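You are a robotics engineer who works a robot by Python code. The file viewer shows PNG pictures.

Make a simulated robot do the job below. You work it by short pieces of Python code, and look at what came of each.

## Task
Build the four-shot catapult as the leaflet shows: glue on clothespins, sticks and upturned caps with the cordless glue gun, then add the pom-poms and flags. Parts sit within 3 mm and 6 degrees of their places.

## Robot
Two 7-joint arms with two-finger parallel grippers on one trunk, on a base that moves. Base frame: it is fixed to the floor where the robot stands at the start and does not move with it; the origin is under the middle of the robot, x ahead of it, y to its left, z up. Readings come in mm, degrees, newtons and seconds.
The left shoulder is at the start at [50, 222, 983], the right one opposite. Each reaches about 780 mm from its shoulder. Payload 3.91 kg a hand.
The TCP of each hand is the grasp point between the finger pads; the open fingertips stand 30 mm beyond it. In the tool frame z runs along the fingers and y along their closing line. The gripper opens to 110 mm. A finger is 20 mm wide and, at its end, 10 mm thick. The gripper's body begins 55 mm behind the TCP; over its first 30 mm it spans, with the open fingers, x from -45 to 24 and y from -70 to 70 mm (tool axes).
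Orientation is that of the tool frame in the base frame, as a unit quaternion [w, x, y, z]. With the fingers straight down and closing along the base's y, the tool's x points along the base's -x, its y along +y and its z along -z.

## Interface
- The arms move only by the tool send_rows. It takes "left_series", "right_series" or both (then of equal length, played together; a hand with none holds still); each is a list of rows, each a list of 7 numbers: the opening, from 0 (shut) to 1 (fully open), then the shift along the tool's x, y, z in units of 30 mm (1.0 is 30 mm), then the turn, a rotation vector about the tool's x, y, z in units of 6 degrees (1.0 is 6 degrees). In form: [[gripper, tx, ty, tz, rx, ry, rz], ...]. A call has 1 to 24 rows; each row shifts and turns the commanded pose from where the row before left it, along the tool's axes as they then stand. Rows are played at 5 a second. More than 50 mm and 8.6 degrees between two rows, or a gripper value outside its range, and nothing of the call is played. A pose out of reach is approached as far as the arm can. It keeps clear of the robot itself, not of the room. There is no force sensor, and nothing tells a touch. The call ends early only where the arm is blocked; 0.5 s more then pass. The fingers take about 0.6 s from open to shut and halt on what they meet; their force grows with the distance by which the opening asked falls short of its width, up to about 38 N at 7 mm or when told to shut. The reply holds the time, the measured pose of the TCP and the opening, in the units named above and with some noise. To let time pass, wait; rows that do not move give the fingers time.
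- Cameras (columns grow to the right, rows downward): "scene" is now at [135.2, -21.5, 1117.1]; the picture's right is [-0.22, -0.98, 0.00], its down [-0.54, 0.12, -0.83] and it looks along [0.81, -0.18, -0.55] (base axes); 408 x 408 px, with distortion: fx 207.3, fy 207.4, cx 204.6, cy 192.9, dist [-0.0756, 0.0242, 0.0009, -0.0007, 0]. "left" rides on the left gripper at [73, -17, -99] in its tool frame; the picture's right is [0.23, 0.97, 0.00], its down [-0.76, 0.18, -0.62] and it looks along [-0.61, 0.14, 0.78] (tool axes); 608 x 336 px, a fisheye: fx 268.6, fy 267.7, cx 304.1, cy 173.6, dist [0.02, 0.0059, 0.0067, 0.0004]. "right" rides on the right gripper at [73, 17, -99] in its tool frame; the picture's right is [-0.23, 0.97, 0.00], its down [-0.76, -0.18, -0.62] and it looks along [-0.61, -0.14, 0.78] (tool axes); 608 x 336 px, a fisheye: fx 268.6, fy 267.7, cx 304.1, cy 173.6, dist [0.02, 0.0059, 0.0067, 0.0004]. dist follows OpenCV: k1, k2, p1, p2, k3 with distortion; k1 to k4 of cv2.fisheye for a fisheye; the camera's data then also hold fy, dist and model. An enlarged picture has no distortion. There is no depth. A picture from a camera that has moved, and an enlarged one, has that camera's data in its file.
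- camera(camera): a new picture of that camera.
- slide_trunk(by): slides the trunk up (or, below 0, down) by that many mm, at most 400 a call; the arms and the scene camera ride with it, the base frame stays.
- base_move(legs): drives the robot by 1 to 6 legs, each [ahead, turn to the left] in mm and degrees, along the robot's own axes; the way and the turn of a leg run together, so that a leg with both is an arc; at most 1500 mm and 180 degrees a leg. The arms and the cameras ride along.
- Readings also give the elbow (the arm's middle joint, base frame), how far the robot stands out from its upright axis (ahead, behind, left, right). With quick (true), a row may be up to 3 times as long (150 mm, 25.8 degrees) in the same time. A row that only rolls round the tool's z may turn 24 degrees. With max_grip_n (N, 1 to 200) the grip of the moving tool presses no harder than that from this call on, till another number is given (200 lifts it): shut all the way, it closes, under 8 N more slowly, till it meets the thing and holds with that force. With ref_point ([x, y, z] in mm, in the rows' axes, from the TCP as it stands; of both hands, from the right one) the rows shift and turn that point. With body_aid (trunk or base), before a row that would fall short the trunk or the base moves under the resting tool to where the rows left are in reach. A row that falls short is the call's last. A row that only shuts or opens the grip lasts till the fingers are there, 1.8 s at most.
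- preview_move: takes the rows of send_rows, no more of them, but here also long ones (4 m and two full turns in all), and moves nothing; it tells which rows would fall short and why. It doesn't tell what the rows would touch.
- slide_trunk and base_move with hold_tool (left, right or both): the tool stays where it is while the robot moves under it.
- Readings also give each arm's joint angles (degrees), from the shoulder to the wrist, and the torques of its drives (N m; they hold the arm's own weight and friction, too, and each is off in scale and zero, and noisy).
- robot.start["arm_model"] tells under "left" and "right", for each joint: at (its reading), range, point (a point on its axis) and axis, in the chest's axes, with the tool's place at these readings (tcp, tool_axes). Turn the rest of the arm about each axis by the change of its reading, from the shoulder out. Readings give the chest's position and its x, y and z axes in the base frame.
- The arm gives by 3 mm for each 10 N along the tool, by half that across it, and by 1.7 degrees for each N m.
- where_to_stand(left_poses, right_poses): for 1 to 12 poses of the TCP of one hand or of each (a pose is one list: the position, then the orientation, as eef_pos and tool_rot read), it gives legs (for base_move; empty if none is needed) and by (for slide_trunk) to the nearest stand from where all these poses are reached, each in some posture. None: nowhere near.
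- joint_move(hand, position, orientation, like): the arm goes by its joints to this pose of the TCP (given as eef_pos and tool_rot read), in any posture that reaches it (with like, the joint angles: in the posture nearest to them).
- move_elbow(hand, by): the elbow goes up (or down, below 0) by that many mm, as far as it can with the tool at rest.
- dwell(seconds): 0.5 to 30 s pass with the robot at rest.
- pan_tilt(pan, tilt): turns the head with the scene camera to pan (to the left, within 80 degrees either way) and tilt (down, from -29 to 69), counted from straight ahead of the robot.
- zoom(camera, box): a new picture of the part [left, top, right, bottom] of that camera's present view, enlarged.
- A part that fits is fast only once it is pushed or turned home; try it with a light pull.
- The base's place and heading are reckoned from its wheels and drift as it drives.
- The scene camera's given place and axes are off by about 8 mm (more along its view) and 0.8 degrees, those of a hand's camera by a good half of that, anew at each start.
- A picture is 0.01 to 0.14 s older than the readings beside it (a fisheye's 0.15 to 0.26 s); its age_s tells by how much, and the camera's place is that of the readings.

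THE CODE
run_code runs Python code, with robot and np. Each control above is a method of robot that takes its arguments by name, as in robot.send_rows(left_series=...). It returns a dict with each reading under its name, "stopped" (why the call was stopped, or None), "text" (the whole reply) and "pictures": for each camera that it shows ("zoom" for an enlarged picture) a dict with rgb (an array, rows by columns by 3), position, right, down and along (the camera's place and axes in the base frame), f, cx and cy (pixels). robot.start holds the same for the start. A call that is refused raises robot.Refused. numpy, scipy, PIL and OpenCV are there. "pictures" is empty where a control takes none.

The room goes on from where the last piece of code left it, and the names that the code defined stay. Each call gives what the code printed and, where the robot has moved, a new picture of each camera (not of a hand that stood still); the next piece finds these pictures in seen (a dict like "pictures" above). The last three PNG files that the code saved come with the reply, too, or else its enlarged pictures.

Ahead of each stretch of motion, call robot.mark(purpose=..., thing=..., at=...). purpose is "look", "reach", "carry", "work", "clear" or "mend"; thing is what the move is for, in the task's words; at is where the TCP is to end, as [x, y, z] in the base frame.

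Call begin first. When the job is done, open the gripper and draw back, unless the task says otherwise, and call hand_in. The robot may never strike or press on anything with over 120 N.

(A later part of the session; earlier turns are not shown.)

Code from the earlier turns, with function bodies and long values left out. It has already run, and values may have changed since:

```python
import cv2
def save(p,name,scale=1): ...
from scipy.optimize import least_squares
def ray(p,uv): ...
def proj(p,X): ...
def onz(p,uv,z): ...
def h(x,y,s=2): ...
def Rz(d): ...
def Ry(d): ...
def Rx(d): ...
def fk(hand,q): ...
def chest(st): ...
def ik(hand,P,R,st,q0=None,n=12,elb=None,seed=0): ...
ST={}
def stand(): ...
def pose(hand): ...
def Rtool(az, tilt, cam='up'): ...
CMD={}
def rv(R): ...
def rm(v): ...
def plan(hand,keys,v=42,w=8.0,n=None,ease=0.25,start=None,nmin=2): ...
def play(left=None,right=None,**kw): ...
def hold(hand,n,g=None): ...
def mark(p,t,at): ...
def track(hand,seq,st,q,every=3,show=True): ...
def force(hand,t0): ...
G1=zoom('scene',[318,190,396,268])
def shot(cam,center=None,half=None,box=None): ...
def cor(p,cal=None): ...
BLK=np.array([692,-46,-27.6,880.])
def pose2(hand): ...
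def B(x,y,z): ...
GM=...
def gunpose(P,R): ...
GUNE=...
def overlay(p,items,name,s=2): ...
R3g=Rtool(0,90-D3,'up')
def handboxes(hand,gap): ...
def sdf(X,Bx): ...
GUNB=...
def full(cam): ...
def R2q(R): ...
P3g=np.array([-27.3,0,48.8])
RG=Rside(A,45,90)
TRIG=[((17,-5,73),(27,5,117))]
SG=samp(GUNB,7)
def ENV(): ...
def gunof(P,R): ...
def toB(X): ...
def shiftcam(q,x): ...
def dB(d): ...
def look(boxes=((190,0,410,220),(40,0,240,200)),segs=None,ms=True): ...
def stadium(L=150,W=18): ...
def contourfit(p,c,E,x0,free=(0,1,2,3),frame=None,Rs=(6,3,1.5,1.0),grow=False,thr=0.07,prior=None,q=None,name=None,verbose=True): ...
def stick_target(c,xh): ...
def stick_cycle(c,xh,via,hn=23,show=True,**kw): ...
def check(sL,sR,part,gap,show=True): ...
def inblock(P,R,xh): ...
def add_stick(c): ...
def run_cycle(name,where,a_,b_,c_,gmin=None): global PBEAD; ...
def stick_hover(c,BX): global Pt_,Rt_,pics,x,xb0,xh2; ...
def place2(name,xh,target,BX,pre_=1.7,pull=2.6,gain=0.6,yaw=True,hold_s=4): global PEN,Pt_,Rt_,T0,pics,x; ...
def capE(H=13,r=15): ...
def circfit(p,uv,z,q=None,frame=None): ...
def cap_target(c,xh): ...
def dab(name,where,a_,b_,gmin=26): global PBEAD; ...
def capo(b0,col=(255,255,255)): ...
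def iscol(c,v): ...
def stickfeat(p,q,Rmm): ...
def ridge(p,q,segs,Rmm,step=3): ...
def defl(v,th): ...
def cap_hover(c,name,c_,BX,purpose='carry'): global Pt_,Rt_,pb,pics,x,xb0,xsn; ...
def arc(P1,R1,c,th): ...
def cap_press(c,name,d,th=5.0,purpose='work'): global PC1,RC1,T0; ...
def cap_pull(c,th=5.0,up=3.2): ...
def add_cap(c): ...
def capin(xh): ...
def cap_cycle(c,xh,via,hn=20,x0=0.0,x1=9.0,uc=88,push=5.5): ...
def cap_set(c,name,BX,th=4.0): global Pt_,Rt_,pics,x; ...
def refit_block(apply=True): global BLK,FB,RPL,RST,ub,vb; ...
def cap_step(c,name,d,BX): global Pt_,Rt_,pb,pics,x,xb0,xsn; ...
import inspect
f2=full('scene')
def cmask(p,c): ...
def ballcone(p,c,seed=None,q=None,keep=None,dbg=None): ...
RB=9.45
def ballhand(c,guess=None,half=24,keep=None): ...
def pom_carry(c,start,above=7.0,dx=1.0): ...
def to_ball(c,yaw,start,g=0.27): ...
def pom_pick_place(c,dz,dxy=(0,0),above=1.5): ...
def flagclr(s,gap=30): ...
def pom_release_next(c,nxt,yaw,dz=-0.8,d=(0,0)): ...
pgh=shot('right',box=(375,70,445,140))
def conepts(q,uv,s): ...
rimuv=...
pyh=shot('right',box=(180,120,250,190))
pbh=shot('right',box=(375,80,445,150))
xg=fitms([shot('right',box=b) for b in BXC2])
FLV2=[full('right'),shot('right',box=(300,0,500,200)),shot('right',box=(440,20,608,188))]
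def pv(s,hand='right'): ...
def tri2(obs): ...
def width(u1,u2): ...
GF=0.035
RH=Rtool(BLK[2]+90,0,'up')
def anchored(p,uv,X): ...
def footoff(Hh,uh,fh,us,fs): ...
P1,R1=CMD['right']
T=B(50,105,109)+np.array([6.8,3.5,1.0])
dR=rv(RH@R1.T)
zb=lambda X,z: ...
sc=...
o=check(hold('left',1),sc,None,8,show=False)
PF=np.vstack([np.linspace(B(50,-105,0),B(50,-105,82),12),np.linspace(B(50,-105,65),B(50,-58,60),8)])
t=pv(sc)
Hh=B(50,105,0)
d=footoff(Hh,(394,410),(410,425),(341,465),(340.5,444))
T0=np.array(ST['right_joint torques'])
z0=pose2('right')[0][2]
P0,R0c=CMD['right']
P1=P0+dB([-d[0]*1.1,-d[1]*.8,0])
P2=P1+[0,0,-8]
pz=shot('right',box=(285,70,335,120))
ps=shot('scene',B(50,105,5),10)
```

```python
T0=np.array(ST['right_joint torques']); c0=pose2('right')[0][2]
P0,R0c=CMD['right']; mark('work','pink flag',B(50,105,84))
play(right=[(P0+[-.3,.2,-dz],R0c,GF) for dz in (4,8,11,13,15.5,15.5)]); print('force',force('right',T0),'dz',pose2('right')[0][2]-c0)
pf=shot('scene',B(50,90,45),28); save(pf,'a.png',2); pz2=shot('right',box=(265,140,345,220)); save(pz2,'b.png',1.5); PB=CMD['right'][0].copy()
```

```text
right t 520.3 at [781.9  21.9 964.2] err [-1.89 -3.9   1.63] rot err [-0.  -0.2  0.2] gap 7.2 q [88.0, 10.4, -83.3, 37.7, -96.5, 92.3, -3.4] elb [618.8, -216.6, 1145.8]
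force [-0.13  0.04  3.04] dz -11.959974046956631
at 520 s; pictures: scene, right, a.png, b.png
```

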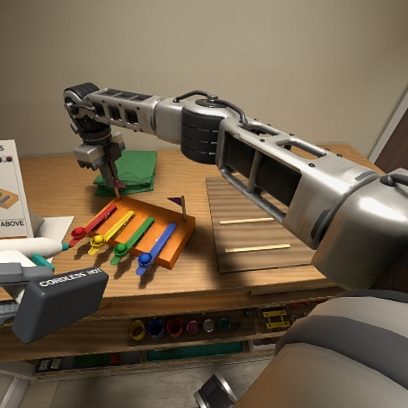

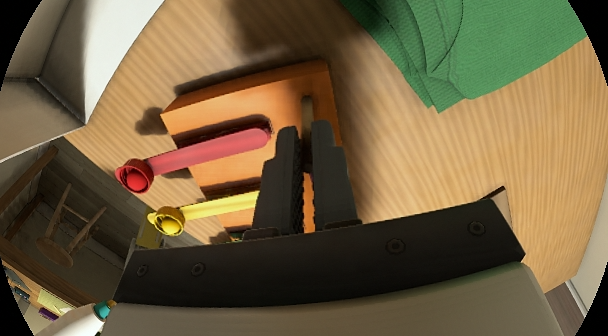

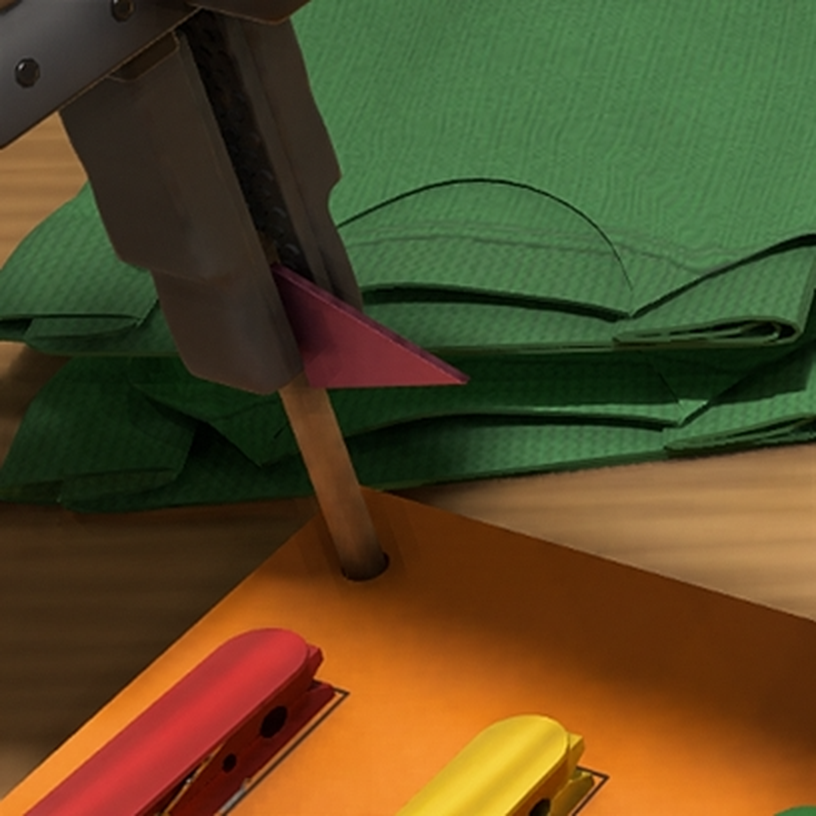

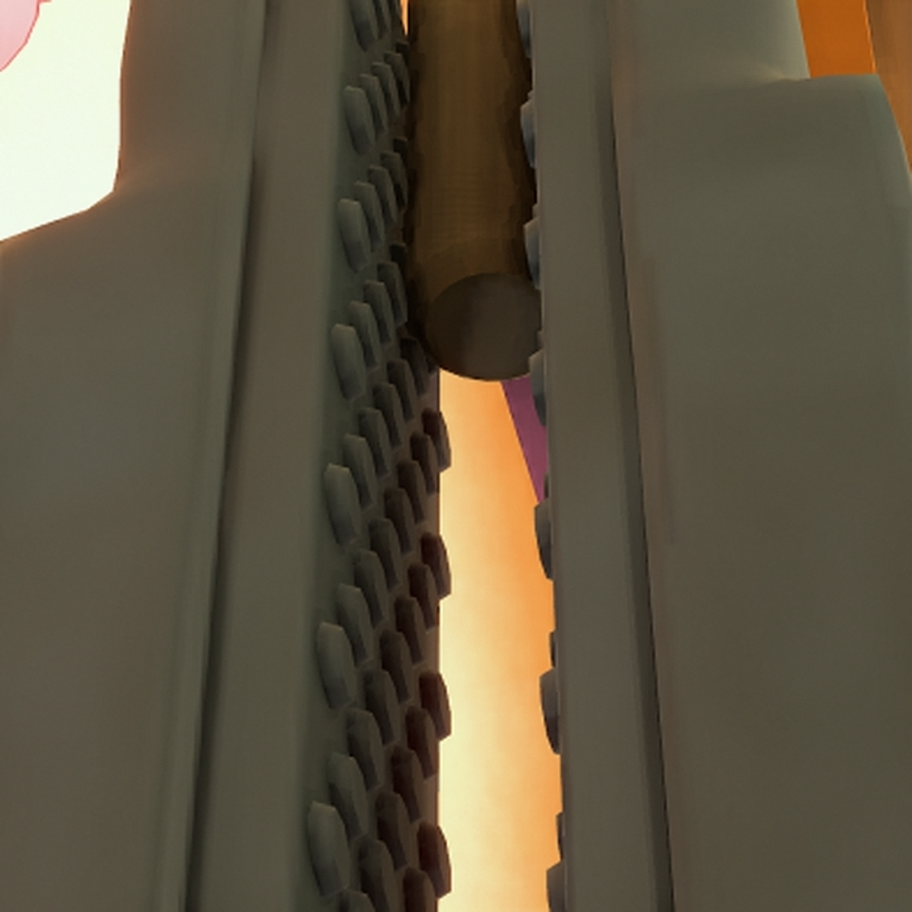

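```python
qf=anchored(pf,h(365,566),B(50,105,0))
for zt in (59.5,60.5,61.5): tip=toB(onz(qf,h(467,380),BLK[3]+zt)); dd=tip-[50,105,0]; print(tip,'az',np.degrees(np.arctan2(dd[1],dd[0])),np.hypot(*dd[:2]))
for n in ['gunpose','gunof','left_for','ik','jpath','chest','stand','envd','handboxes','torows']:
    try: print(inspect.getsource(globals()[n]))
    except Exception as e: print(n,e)
print('P3g',P3g,'R3g',R3g,'RG',RG,'GUNB',GUNB,'TRIG',TRIG)
print(gunof(*pose('left')), CMD['left'][0], pose('left')[0])
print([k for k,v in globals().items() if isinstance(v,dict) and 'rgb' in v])
print({k:v for k,v in ST.items() if 'stand' in k or 'out' in k})
```

```text
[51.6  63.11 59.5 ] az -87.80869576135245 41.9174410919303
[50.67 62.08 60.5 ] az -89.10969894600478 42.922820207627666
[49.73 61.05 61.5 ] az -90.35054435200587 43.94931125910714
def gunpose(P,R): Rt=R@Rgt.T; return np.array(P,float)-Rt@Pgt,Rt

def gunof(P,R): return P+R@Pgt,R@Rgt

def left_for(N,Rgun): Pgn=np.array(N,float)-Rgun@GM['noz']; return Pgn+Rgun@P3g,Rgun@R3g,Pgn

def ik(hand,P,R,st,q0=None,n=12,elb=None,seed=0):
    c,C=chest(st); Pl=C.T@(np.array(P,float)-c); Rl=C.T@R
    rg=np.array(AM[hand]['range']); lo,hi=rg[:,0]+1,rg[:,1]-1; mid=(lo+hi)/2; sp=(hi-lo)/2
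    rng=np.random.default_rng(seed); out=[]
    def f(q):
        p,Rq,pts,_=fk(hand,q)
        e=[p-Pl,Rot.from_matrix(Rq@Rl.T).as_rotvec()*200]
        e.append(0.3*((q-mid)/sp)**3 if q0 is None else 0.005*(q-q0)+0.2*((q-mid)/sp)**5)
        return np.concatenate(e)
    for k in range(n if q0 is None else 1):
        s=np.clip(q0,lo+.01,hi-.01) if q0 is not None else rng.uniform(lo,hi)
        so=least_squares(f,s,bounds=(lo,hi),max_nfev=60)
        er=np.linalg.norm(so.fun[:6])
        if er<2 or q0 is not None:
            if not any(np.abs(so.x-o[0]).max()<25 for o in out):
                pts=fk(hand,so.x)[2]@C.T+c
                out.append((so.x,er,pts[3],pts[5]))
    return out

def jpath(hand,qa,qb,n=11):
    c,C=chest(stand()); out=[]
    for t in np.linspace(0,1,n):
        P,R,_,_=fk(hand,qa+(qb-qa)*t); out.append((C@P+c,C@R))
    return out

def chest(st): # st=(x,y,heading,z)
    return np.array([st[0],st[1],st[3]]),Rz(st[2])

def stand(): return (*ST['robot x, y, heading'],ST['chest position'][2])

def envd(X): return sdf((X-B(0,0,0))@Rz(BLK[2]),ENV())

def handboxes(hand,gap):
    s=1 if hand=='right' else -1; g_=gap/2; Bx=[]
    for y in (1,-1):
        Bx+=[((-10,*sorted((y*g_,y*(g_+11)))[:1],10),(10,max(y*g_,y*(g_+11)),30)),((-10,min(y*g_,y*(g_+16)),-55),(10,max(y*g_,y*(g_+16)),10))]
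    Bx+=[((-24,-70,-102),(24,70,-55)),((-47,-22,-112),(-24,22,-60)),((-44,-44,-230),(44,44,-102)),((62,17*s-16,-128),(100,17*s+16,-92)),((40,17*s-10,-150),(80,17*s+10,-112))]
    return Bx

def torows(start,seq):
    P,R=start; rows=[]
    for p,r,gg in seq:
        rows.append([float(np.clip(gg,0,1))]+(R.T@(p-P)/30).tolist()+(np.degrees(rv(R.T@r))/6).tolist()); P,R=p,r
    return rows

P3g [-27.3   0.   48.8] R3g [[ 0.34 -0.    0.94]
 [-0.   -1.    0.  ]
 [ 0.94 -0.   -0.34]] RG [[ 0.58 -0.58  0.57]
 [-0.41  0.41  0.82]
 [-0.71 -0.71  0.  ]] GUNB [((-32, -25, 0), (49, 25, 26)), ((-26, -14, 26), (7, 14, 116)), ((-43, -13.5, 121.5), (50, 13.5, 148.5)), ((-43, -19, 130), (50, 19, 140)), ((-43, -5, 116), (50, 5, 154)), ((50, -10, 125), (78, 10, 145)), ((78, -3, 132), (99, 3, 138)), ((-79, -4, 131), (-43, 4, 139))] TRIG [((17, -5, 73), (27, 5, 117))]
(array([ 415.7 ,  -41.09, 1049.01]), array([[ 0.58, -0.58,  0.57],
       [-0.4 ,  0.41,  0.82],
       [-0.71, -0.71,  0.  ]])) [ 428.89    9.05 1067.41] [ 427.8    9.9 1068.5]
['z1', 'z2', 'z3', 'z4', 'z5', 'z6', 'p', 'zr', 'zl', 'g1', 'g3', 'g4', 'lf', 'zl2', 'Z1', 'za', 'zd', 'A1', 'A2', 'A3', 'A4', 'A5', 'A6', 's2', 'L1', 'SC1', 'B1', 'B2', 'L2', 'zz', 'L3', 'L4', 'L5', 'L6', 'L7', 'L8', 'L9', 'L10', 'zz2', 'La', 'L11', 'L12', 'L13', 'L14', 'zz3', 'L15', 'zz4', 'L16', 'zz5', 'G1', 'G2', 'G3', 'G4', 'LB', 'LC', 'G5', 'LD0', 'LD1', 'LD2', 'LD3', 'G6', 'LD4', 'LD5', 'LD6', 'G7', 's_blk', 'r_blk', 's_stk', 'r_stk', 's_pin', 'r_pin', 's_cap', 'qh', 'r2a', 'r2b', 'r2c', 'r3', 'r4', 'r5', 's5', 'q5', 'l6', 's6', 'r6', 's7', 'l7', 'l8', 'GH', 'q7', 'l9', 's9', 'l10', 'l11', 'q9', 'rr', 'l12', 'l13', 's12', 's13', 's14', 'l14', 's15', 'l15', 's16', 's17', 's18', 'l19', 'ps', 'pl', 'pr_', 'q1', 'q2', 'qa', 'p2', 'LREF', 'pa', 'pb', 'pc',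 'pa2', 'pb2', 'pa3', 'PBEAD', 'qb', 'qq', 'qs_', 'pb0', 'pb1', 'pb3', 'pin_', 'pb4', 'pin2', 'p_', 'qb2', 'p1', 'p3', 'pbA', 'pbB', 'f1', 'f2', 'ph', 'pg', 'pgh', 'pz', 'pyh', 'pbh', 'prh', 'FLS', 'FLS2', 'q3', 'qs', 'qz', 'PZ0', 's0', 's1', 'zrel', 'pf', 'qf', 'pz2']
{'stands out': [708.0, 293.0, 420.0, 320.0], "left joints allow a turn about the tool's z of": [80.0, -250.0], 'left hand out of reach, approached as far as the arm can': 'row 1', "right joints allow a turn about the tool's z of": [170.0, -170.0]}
at 520 s; pictures: none, as the robot has not moved
```

```python
def sheet(names,w=260,cols=6):
    ims=[]
    for n in names:
        a=np.asarray(globals()[n]['rgb'] if isinstance(n,str) else n['rgb']).astype(np.uint8); s=w/max(a.shape[:2]); a=cv2.resize(a,None,fx=s,fy=s,interpolation=cv2.INTER_AREA); c=np.zeros((w,w,3),np.uint8); c[:a.shape[0],:a.shape[1]]=a[:w,:w]
        cv2.putText(c,n if isinstance(n,str) else '',(3,16),0,.6,(255,255,0),2); ims.append(c)
    while len(ims)%cols: ims.append(np.zeros((w,w,3),np.uint8))
    return np.vstack([np.hstack(ims[i:i+cols]) for i in range(0,len(ims),cols)])
save(sheet(['z3','z4','z5','z6','zr','zl','g1','g3','g4','lf','zl2','Z1','za','zd','A1','A2','A3','A4','A5','A6','s2','L1','SC1','B1']),'a.png')
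save(sheet(['G1','G2','G3','G4','G5','G6','G7','GH','s5','s6','s7','l6','l7','l8','s9','l9','l10','l11']),'b.png')
save(robot.start['pictures']['scene']['rgb'],'c.png',2); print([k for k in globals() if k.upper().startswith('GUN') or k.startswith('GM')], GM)
```

```text
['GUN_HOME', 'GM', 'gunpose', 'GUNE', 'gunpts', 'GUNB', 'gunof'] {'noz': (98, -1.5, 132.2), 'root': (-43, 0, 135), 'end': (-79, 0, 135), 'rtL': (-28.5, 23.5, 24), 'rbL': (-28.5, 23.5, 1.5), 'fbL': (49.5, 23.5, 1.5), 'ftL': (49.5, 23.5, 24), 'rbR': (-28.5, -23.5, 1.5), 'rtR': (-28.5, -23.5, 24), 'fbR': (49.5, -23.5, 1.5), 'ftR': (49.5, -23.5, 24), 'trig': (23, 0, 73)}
at 520 s; pictures: a.png, b.png, c.png
```

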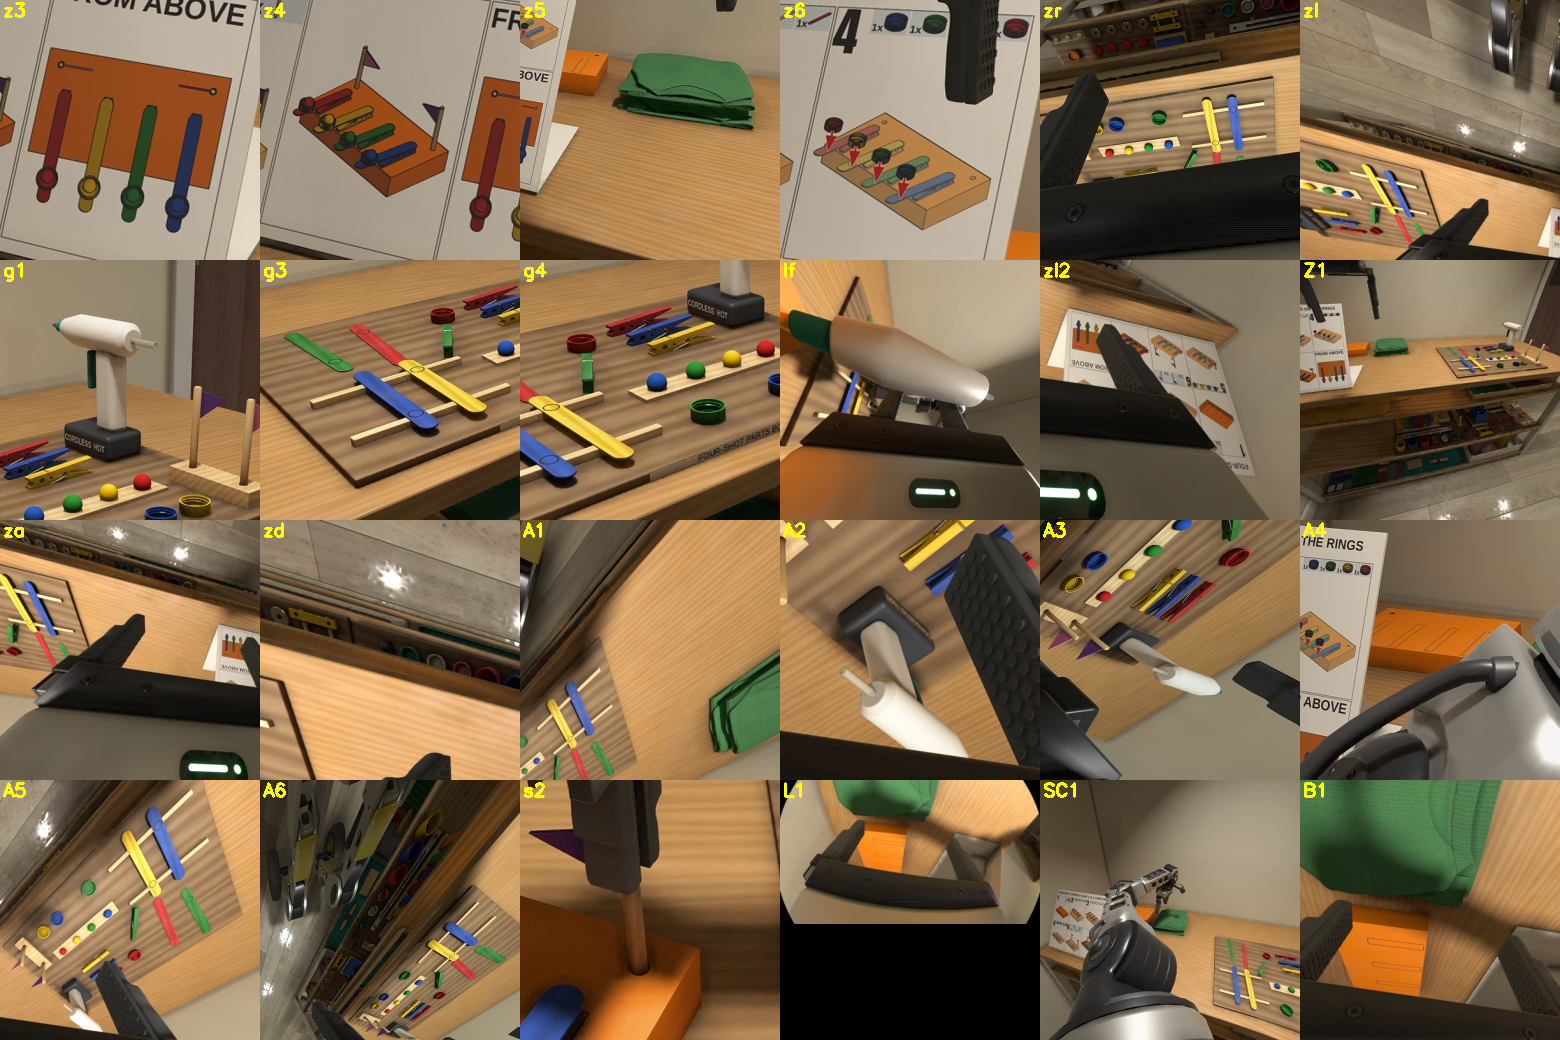

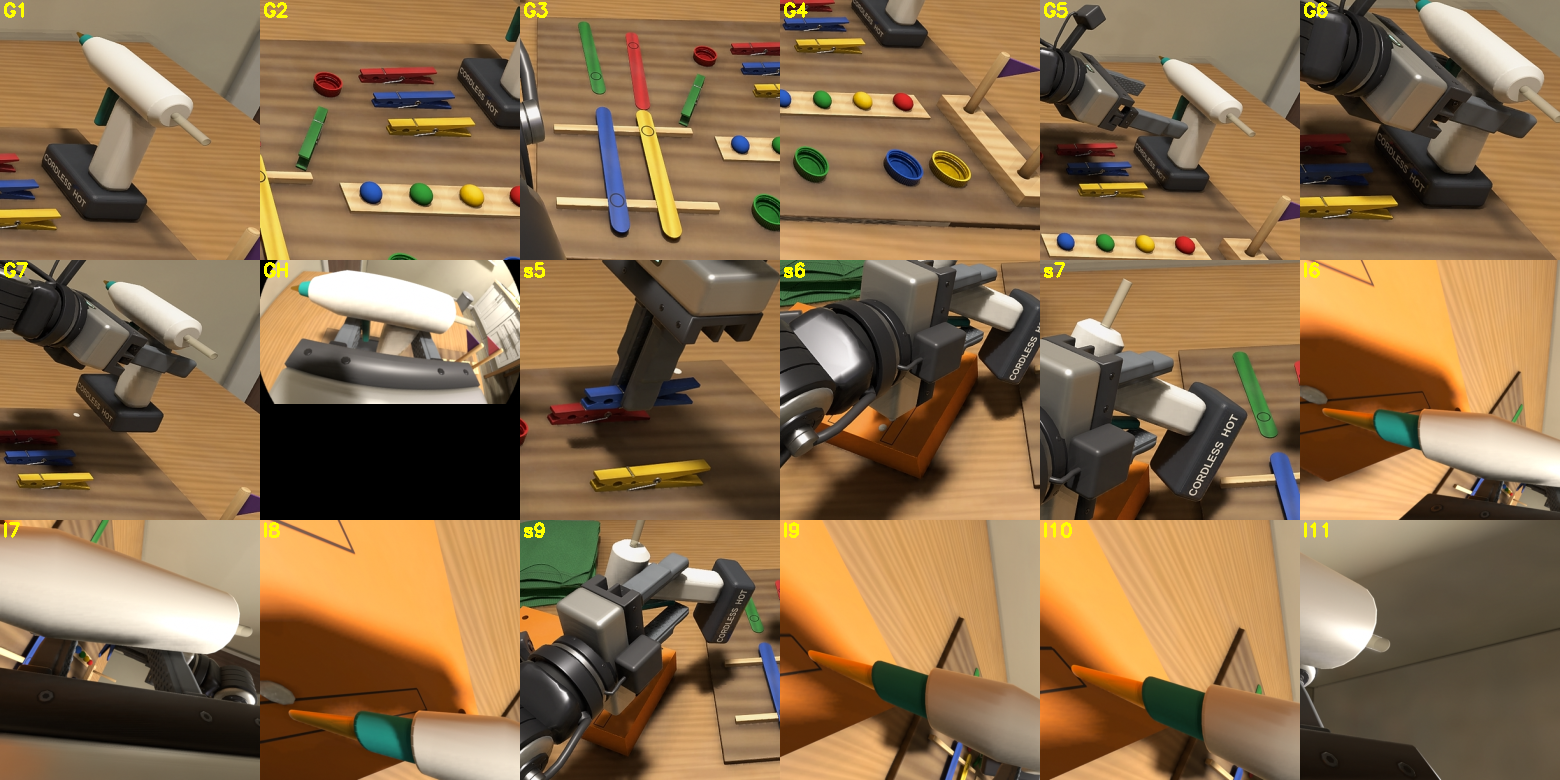

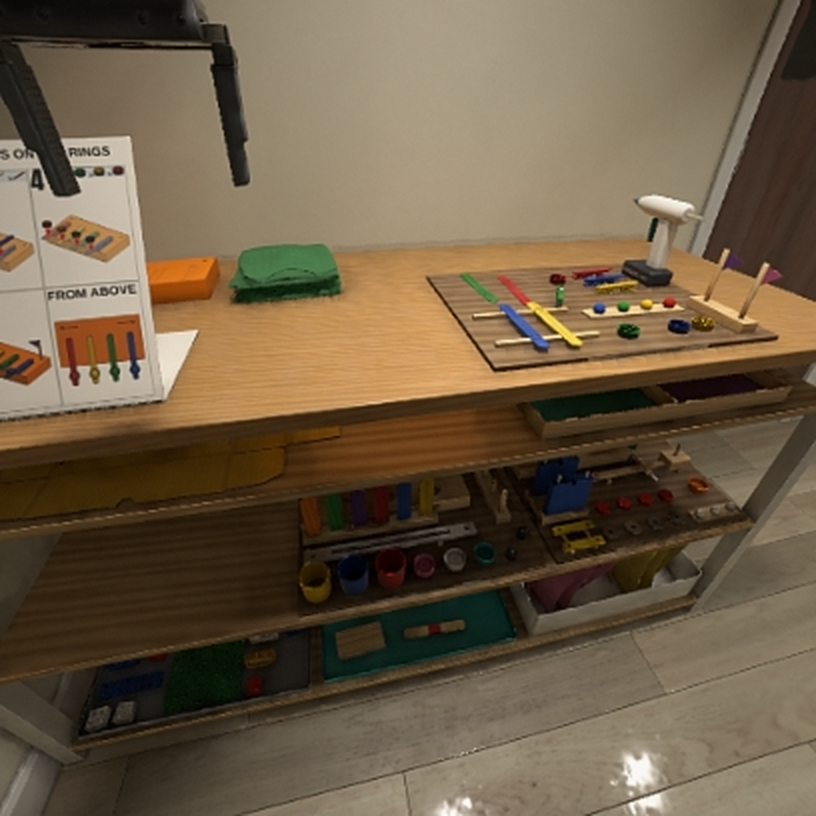

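```python
for nm in ('G1','G5'):
    q=cor(globals()[nm]); print(nm,globals()[nm]['rgb'].shape,np.round(q['position']))
HOME=np.array([788.,-657.,850.]); RHOME=Rz(-2); PH,RHt=gunpose(HOME,RHOME); print(PH)
for hd in (-50,-60,-68,-76,-85):
    st=(193.2,-185,hd,1150.7)
    for so in ik('left',PH,RHt,st,n=10): print(hd,np.round(so[0]).astype(int),'elb',np.round(so[2]),'wr',np.round(so[3]))
print(robot.where_to_stand(left_poses=[list(PH)+list(R2q(RHt))]))
```

```text
Traceback (most recent call last):
  File "code253", line 2, in <module>
    q=cor(globals()[nm]); print(nm,globals()[nm]['rgb'].shape,np.round(q['position']))
  File "code71", line 5, in cor
    d=(CAL if cal is None else cal)[p['cam']]; R=Rc(p); R2=R@rm(d[3:]/1000)
                                    ~^^^^^^^
KeyError: 'cam'
at 520 s; pictures: none, as the robot has not moved
```

```python
HOME=np.array([788.,-657.,850.]); RHOME=Rz(-2); PH,RHt=gunpose(HOME,RHOME); print(PH)
g=dict(G1); g['cam']='scene'; overlay(g,[(GUNE,np.array([783,-660,850.]),Rz(-2),(255,0,0))],'a.png',2)
for hd in (-50,-60,-68,-76,-85):
    st=(193.2,-185,hd,1150.7)
    for so in ik('left',PH,RHt,st,n=10): print(hd,np.round(so[0]).astype(int),'elb',np.round(so[2]),'wr',np.round(so[3]))
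print(robot.where_to_stand(left_poses=[list(map(float,PH))+list(map(float,R2q(RHt)))])['text'])
```

```text
[ 760.72 -656.05  898.8 ]
-68 [ 50   0  -9  43 118  74  82] elb [ 503. -372.  973.] wr [ 582. -650.  964.]
-68 [  81   15 -120   43 -143   82  117] elb [ 580. -392. 1094.] wr [ 582. -650.  964.]
-68 [  52  -15   30   43  -99  -60 -101] elb [ 448. -396.  987.] wr [ 582. -650.  964.]
-68 [ 54  10 -40  43 -33 -83 -90] elb [ 547. -365.  992.] wr [ 582. -650.  964.]
-68 [ 62  16 -67  43  -9 -87 -81] elb [ 574. -367. 1022.] wr [ 582. -650.  964.]
-68 [ 86 -18 138  43 139 -48 -62] elb [ 451. -442. 1115.] wr [ 582. -650.  964.]
-76 [ 41   6  -1  58 118  76  75] elb [ 500. -374.  939.] wr [ 582. -650.  964.]
-76 [  82   31 -117   58 -146   88  122] elb [ 616. -400. 1105.] wr [ 582. -650.  964.]
-76 [  52  -19   53   58 -113  -48 -107] elb [ 400. -427.  985.] wr [ 582. -650.  964.]
-76 [  41   12  -13   58  -50  -82 -101] elb [ 529. -367.  945.] wr [ 582. -650.  964.]
-76 [ 63  33 -77  58   3 -94 -74] elb [ 617. -373. 1036.] wr [ 582. -650.  964.]
-76 [ 90 -16 136  58 136 -40 -54] elb [ 426. -478. 1135.] wr [ 582. -650.  964.]
-85 [ 32  10  11  71 118  76  69] elb [ 490. -381.  913.] wr [ 582. -650.  964.]
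-85 [  63  -20   82   71 -134  -32 -103] elb [ 358. -477. 1021.] wr [ 582. -650.  964.]
-85 [  48  -14   55   71 -103  -46 -115] elb [ 380. -444.  963.] wr [ 582. -650.  964.]
-85 [  31   17    2   71  -53  -82 -107] elb [ 518. -372.  917.] wr [ 582. -650.  964.]
-85 [ 51  46 -61  71  -2 -98 -76] elb [ 637. -372. 1020.] wr [ 582. -650.  964.]
-85 [ 39  38 -36  71 -21 -96 -89] elb [ 608. -363.  973.] wr [ 582. -650.  964.]
-85 [ 88 -13 127  71 143 -30 -52] elb [ 391. -512. 1130.] wr [ 582. -650.  964.]
legs: [[0.0, 59.0], [-437.3, 0.0], [0.0, -89.0]]
by: 0.0
at 520 s; pictures: scene, a.png
```

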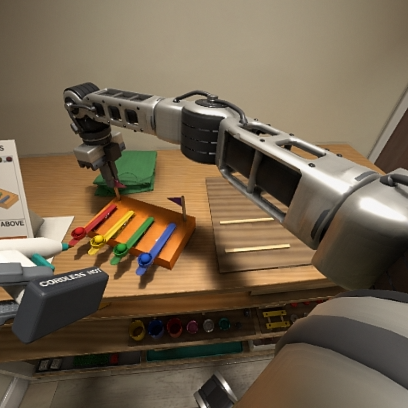

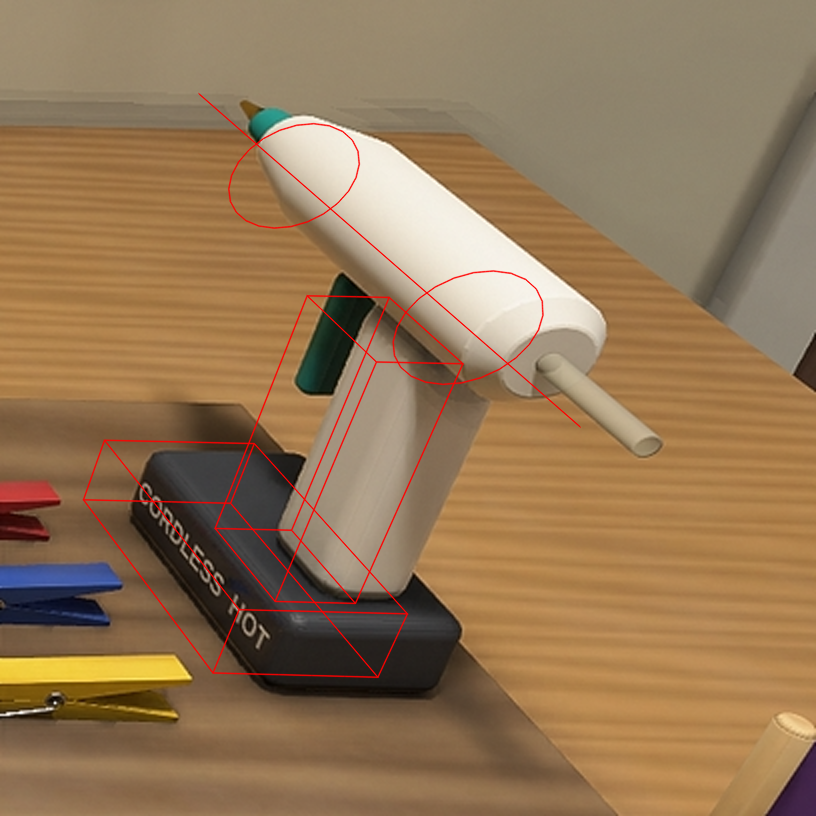

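```python
q=cor(g); 
print('G1 board BR',onz(q,h(243,404),850),'edge',onz(q,h(620,815),850))
obs={'noz':(243,102),'root':(545,363),'end':(648,446),'rbL':(268,690),'rbR':(432,694),'fbL':(131,520),'trig':(315,390)}
so=least_squares(lambda v:np.concatenate([proj(q,np.r_[v[:2],850]+Rz(v[2])@np.array(GM[k],float))-np.array(h(*u)) for k,u in obs.items()]),[783,-660,-2]); print('gun in G1',so.x,np.round(so.fun))
q3=cor(FLV2[2]); print('now FR',onz(q3,h(588,466,1.5),850),'edge',onz(q3,h(0,370,1.5),850))
qn=cor(dict(f2)); print('now scene BR',onz(qn,h(664,343),850))
sc_=shot('scene',[880,-670,850],40); save(sc_,'a.png',2)
```

```text
G1 board BR [ 888.23 -724.53  850.  ] edge [ 699.18 -717.95  850.  ]
gun in G1 [ 774.7  -670.22   -1.16] [-0.  6.  1. -1.  1.  1. -0. -2. -4. -3.  1. -2.  2.  3.]
now FR [ 543.49 -706.95  850.  ] edge [ 685.07 -708.19  850.  ]
now scene BR [ 897.19 -712.91  850.  ]
at 520 s; pictures: a.png
```

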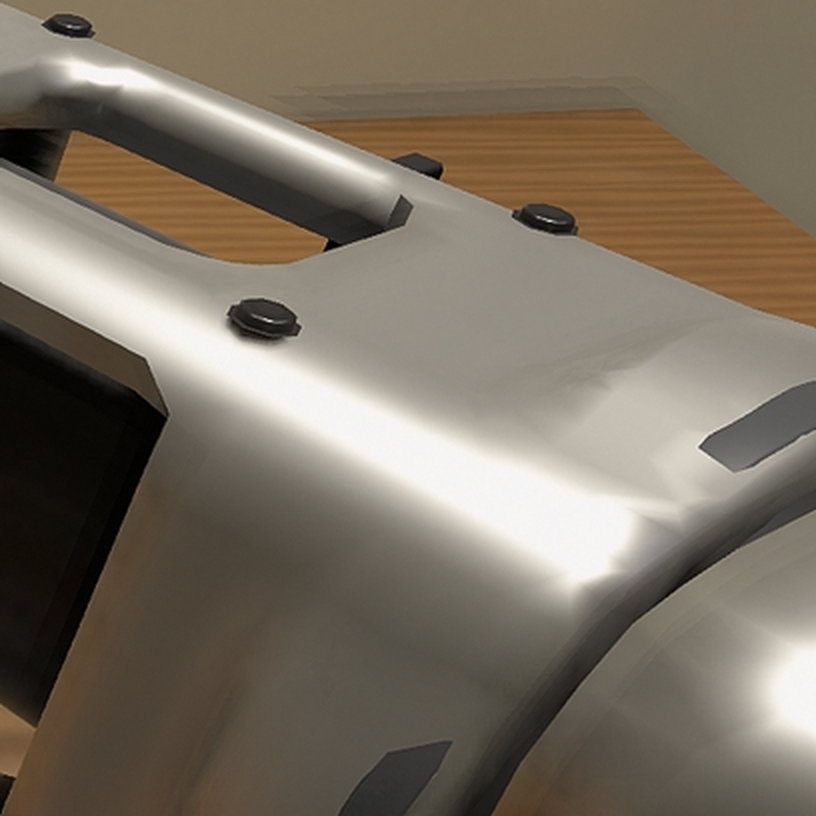

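```python
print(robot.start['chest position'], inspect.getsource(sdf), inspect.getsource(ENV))
qL=np.array(ST['left_joint angles'],float); qF=np.array([60,32,-68,62,-3,-93,-77.])
c_,C_=chest(stand())
for t in (0,.2,.35,.5,.65):
    q=qL+(qF-qL)*t; P,R,pts,_=fk('left',q); Pg,Rg=gunof(P,R); X=SG@Rg.T+Pg+[0,0,c_[2]]
    print(t,np.round(q),'TCP',np.round(P+[0,0,c_[2]]),'z',R[:,2],'gun up',Rg[:,2],'gun zmin',round(X[:,2].min()),'rmax',round(np.hypot(X[:,0],X[:,1]).max()),'elb',np.round(pts[3]+[0,0,c_[2]]),'wr',np.round(pts[5]+[0,0,c_[2]]),'sh',np.round(pts[1]+[0,0,c_[2]]))
```

```text
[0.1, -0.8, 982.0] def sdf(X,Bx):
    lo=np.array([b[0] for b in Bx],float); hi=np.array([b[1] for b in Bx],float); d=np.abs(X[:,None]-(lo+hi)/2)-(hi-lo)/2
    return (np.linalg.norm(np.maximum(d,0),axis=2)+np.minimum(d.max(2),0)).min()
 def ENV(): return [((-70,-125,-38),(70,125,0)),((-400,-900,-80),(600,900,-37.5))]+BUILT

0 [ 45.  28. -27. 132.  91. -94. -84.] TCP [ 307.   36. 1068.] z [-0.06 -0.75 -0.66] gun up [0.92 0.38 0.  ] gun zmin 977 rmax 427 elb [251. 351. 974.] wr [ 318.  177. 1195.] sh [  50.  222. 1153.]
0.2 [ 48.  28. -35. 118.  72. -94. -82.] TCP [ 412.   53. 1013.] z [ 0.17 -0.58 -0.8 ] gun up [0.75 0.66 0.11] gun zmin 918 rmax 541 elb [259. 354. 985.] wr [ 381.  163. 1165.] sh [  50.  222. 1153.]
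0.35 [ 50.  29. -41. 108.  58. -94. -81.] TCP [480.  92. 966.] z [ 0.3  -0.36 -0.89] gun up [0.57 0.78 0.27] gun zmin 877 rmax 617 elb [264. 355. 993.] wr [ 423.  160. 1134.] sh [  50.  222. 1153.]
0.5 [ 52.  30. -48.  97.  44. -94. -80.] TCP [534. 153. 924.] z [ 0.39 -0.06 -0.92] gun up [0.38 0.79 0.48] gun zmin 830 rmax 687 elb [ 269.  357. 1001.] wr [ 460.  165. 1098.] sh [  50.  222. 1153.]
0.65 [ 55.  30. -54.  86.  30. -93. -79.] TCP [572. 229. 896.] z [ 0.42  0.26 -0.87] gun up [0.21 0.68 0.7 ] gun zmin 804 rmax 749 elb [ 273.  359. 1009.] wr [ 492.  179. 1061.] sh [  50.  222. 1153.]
at 520 s; pictures: none, as the robot has not moved
```

```python
P0,R0c=CMD['right']; Pr=P0+[0,0,2.2]; rel=[(Pr,R0c,GF),(Pr,R0c,0.1),(Pr,R0c,0.18),(Pr,R0c,0.24)]
c_,C_=chest(stand()); TK=C_@np.array([300,-265,0.])+np.r_[c_[:2],1015]; RK=Rtool(15,0,'up'); d=TK-Pr; dR=rv(RK@R0c.T)
sg=plan('right',[(Pr+[0,0,40],R0c,.24),(np.r_[(Pr+.15*d)[:2],1028],rm(.1*dR)@R0c,.3),(np.r_[(Pr+.75*d)[:2],1028],rm(.75*dR)@R0c,.45),(TK,RK,.5)],start=rel[-1])
print(TK,[np.round(x[0]).tolist() for x in sg]); q,w=track('right',sg,stand(),ST['right_joint angles'],every=4); o=check(hold('left',1),sg,None,55,show=False); print(o[:,3:].min(0))
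print('purple clr',min(sdf((PF-(x[0]-[6,4,0]))@x[1],handboxes('right',50))-4 for x in sg)); t=pv(rel+sg); print(t)
if 'every row' in t and o[:,3:].min()>15:
    mark('clear','pink flag',TK); play(right=rel); play(right=sg)
    pf=shot('scene',B(50,90,45),28); save(pf,'a.png',2); save(shot('scene',B(-20,0,30),75),'b.png',2); save(full('right'),'c.png',2)
```

```text
[ 588.6  -247.31 1015.  ] [[784.0, 26.0, 980.0], [784.0, 26.0, 1006.0], [761.0, -6.0, 1027.0], [737.0, -40.0, 1028.0], [712.0, -74.0, 1028.0], [687.0, -109.0, 1028.0], [662.0, -144.0, 1028.0], [637.0, -179.0, 1028.0], [613.0, -213.0, 1024.0], [596.0, -237.0, 1018.0], [589.0, -247.0, 1015.0]]
[ 736.74  -40.02 1028.  ] [ 97  30 -88  73 -86  96  23] 0.0 [ 649.61 -313.2  1184.2 ]
[ 637.35 -179.1  1028.  ] [105  60 -95 118 -79  94  64] 0.0 [ 623.99 -466.62 1195.41]
[ 588.6  -247.31 1015.  ] [108  75 -97 135 -79  94  78] 0.0 [ 583.68 -534.87 1179.59]
[148.87 192.97 148.87 143.55 195.92 167.23]
purple clr 32.248085863341736
every row is in reach
right t 521.4 at [783.1  22.8 964.2] err [-0.69 -3.   -0.57] rot err [-0.2 -0.1 -0. ] gap 27.1 q [87.9, 10.4, -83.3, 37.7, -96.4, 92.3, -3.4] elb [618.8, -216.6, 1145.8]
right t 524.6 at [ 587.7 -250.2 1014.7] err [-0.9  -2.89 -0.3 ] rot err [ 0.  -0.1  0.2] gap 55.0 q [86.1, 75.8, -73.9, 135.4, -82.0, 99.3, 77.5] elb [581.8, -537.7, 1155.5]
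at 525 s; pictures: scene, right, a.png, b.png, c.png
```

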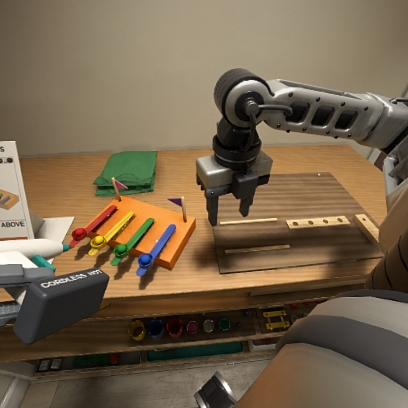

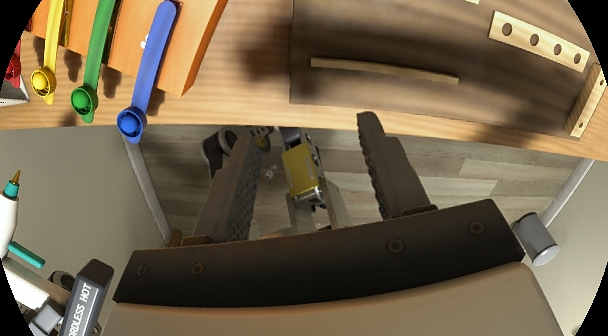

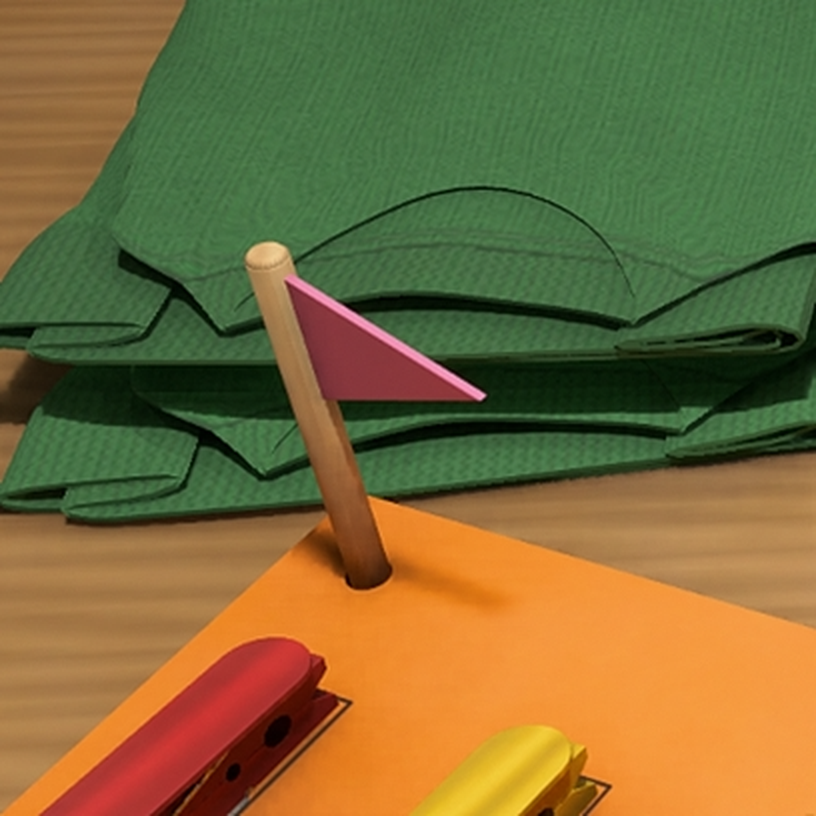

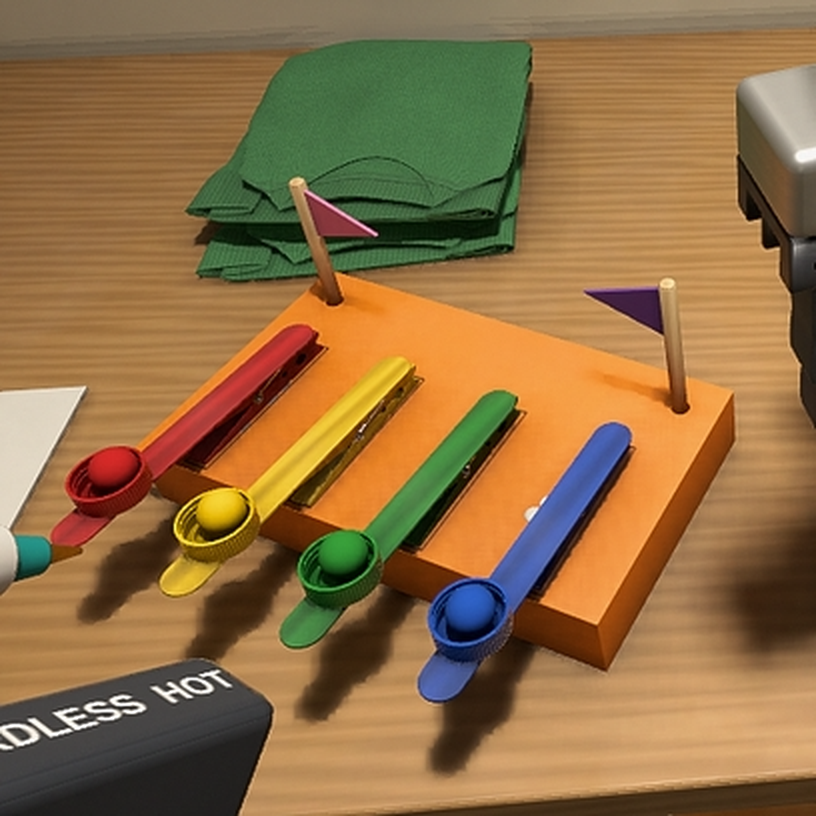

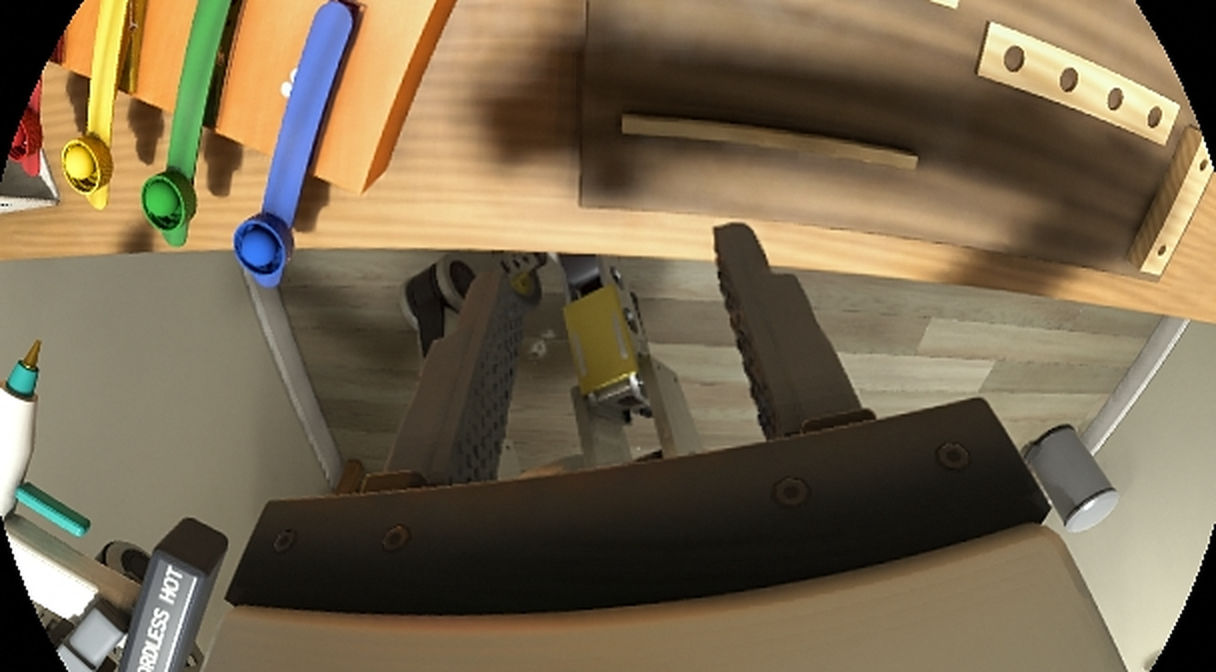

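```python
refit_block(apply=False)
qf=anchored(pf,h(369,576),B(50,105,0))
for zt in (81,82,83): top=toB(onz(qf,h(268,256),BLK[3]+zt)); tip=toB(onz(qf,h(486,397),BLK[3]+zt-21.3)); dd=tip-top; print(zt,top,tip,'az',np.degrees(np.arctan2(dd[1],dd[0])),np.hypot(*dd[:2]))
pp=shot('scene',B(50,-90,45),32); save(pp,'a.png',2)
p4=shot('scene',B(-101,60,31),30); save(p4,'b.png',2)
print(ST['stands out'])
lp=full('left'); save(lp,'c.png',2)
```

```text
block [685.53 -47.56 -27.31 879.87] -> [685.6  -47.58 -27.29 879.87] n 305 mad 0.148
81 [ 50.5  101.62  81.  ] [51.06 59.3  59.7 ] az -89.24676992366815 42.317029248175366
82 [ 49.52 100.41  82.  ] [50.13 58.29 60.7 ] az -89.16160140343892 42.11816008287255
83 [48.53 99.2  83.  ] [49.21 57.28 61.7 ] az -89.07562497991788 41.91938486458934
[407.0, 293.0, 421.0, 569.0]
at 525 s; pictures: a.png, b.png, c.png
```

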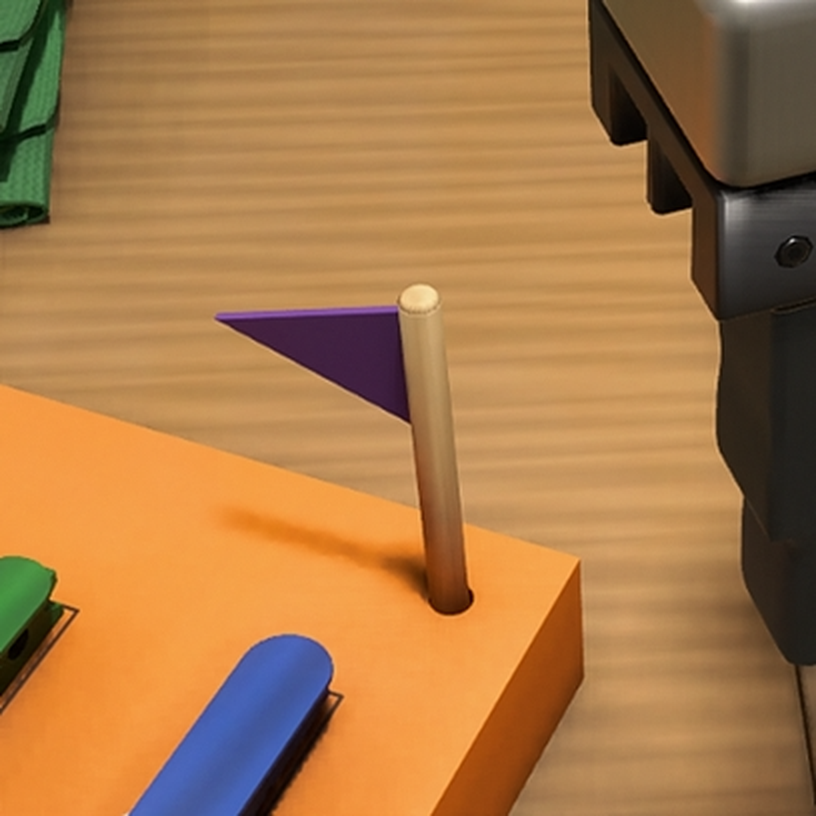

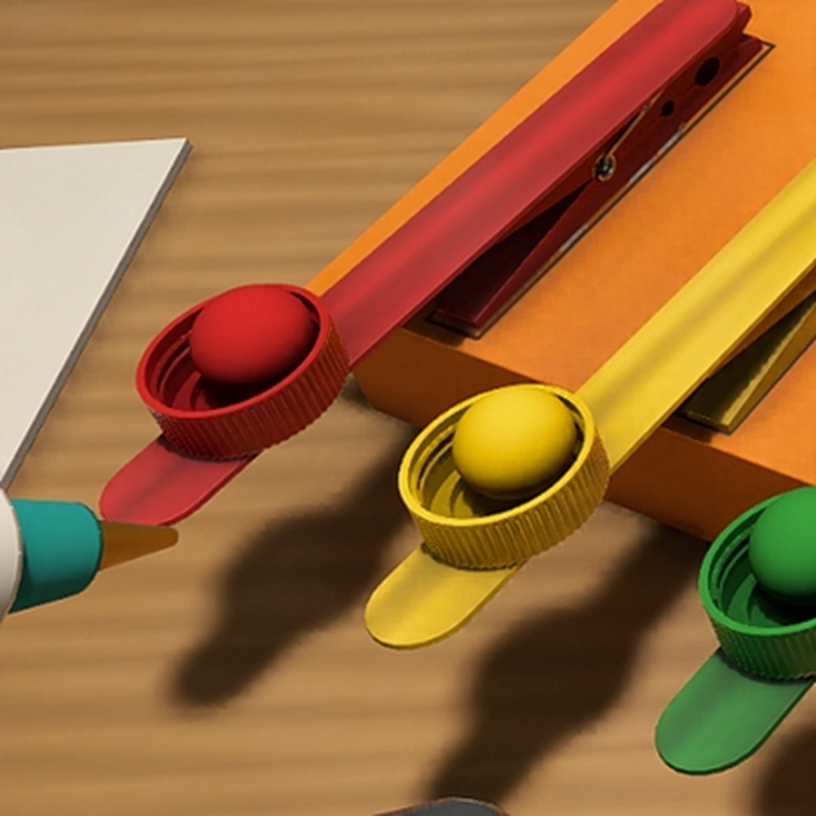

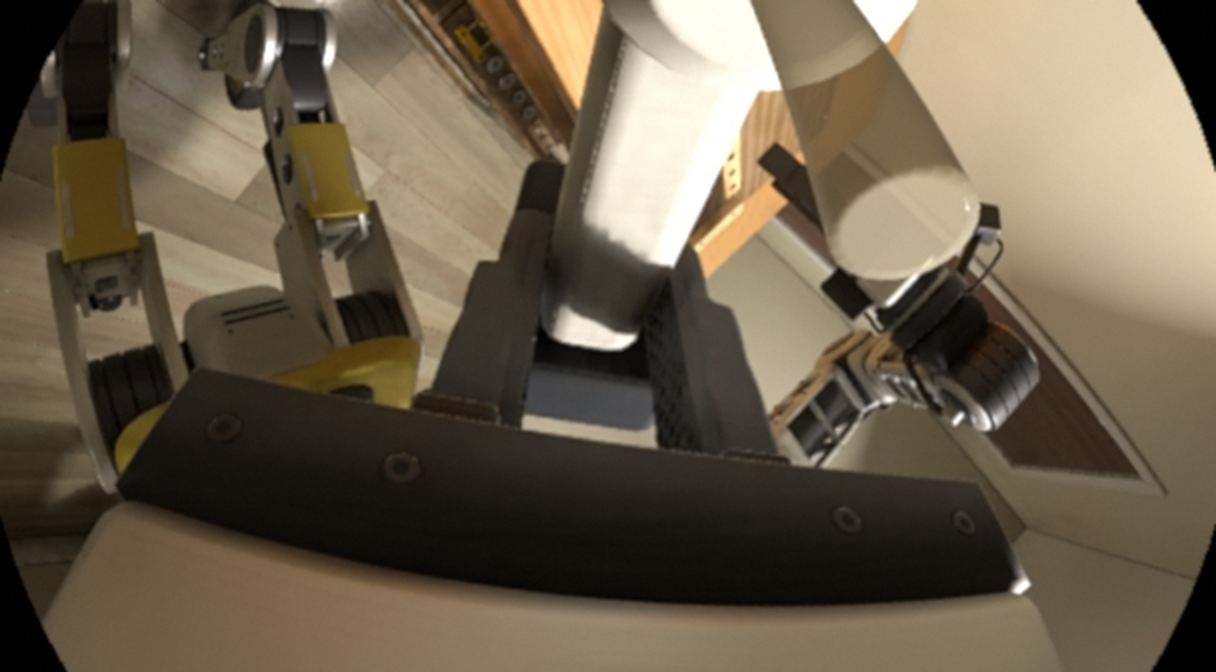

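```python
def rimfit(q,uv,s,C0):
    V=ray(q,np.array([h(*u,s) for u in uv])); o=np.array(q['position'])
    def f(v):
        n=Rz(BLK[2])@Ry(v[3])@Rx(v[4])@[0,0,1.]; C=B(*v[:3]); X=o+V*(((C-o)@n)/(V@n))[:,None]; return np.linalg.norm(X-C,axis=1)-15.4
    so=least_squares(f,np.r_[C0,3.2,0]); return so.x,np.abs(so.fun).max()
def autorim(p,c0,s=1.5):
    return None
qb=shiftcam(cor(pbh),xg)
rb=[(135,560),(165,450),(250,335),(370,255),(515,224),(630,248),(715,325),(746,430),(715,570),(615,690),(500,758),(370,781),(250,758),(165,680)]
vb_,e=rimfit(qb,rb,1.5,[-101,-90,33]); print('blue rim',vb_,e)
a,al=conepts(qb,[(232,510),(250,420),(320,345),(440,303),(550,328),(605,380),(629,470),(610,560),(540,640),(430,681),(330,662),(255,590)],1.5)
o=qb['position']; print('blue ball by size',toB(o+a*RB/np.sin(al))-vb_[:3])
for dz in (-1.5,-.5,.5,1.5): print(dz,toB(o+a*(BLK[3]+vb_[2]+dz-o[2])/a[2])-vb_[:3])
qg=cor(pgh); vg_,e=rimfit(qg,rimuv,1.5,[-101,-30,33]); print('green rim',vg_,e)
qy=cor(pyh); ry=[(164,500),(185,410),(250,345),(330,316),(410,310),(510,328),(610,380),(700,470),(742,580),(725,690),(650,762),(520,793),(380,770),(260,705),(185,600)]
vy_,e=rimfit(qy,ry,1.5,[-101,32,33]); print('yellow rim',vy_,e)
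a,al=conepts(qy,[(243,490),(262,415),(320,365),(410,347),(520,372),(595,435),(622,525),(600,600),(540,650),(440,679),(330,660),(265,585)],1.5); o=qy['position']; print('yellow ball',toB(o+a*(BLK[3]+vy_[2]-.9-o[2])/a[2])-vy_[:3])
p5=shot('right',B(-101,-90,31),22); save(p5,'a.png',1.5); p6=shot('right',B(-101,0,31),45); save(p6,'b.png',1.5)
```

```text
blue rim [-101.14  -91.46   31.66    2.77   -0.09] 0.12631517122217595
blue ball by size [2.25 0.95 0.97]
-1.5 [ 0.87  0.09 -1.5 ]
-0.5 [ 1.43  0.44 -0.5 ]
0.5 [1.99 0.79 0.5 ]
1.5 [2.55 1.13 1.5 ]
green rim [-95.19 -30.76  32.22   5.4   -1.1 ] 0.11111069617534142
yellow rim [-96.94  34.39  32.46   4.14   0.26] 0.3037615271752969
yellow ball [ 2.92  0.21 -0.9 ]
at 525 s; pictures: a.png, b.png
```

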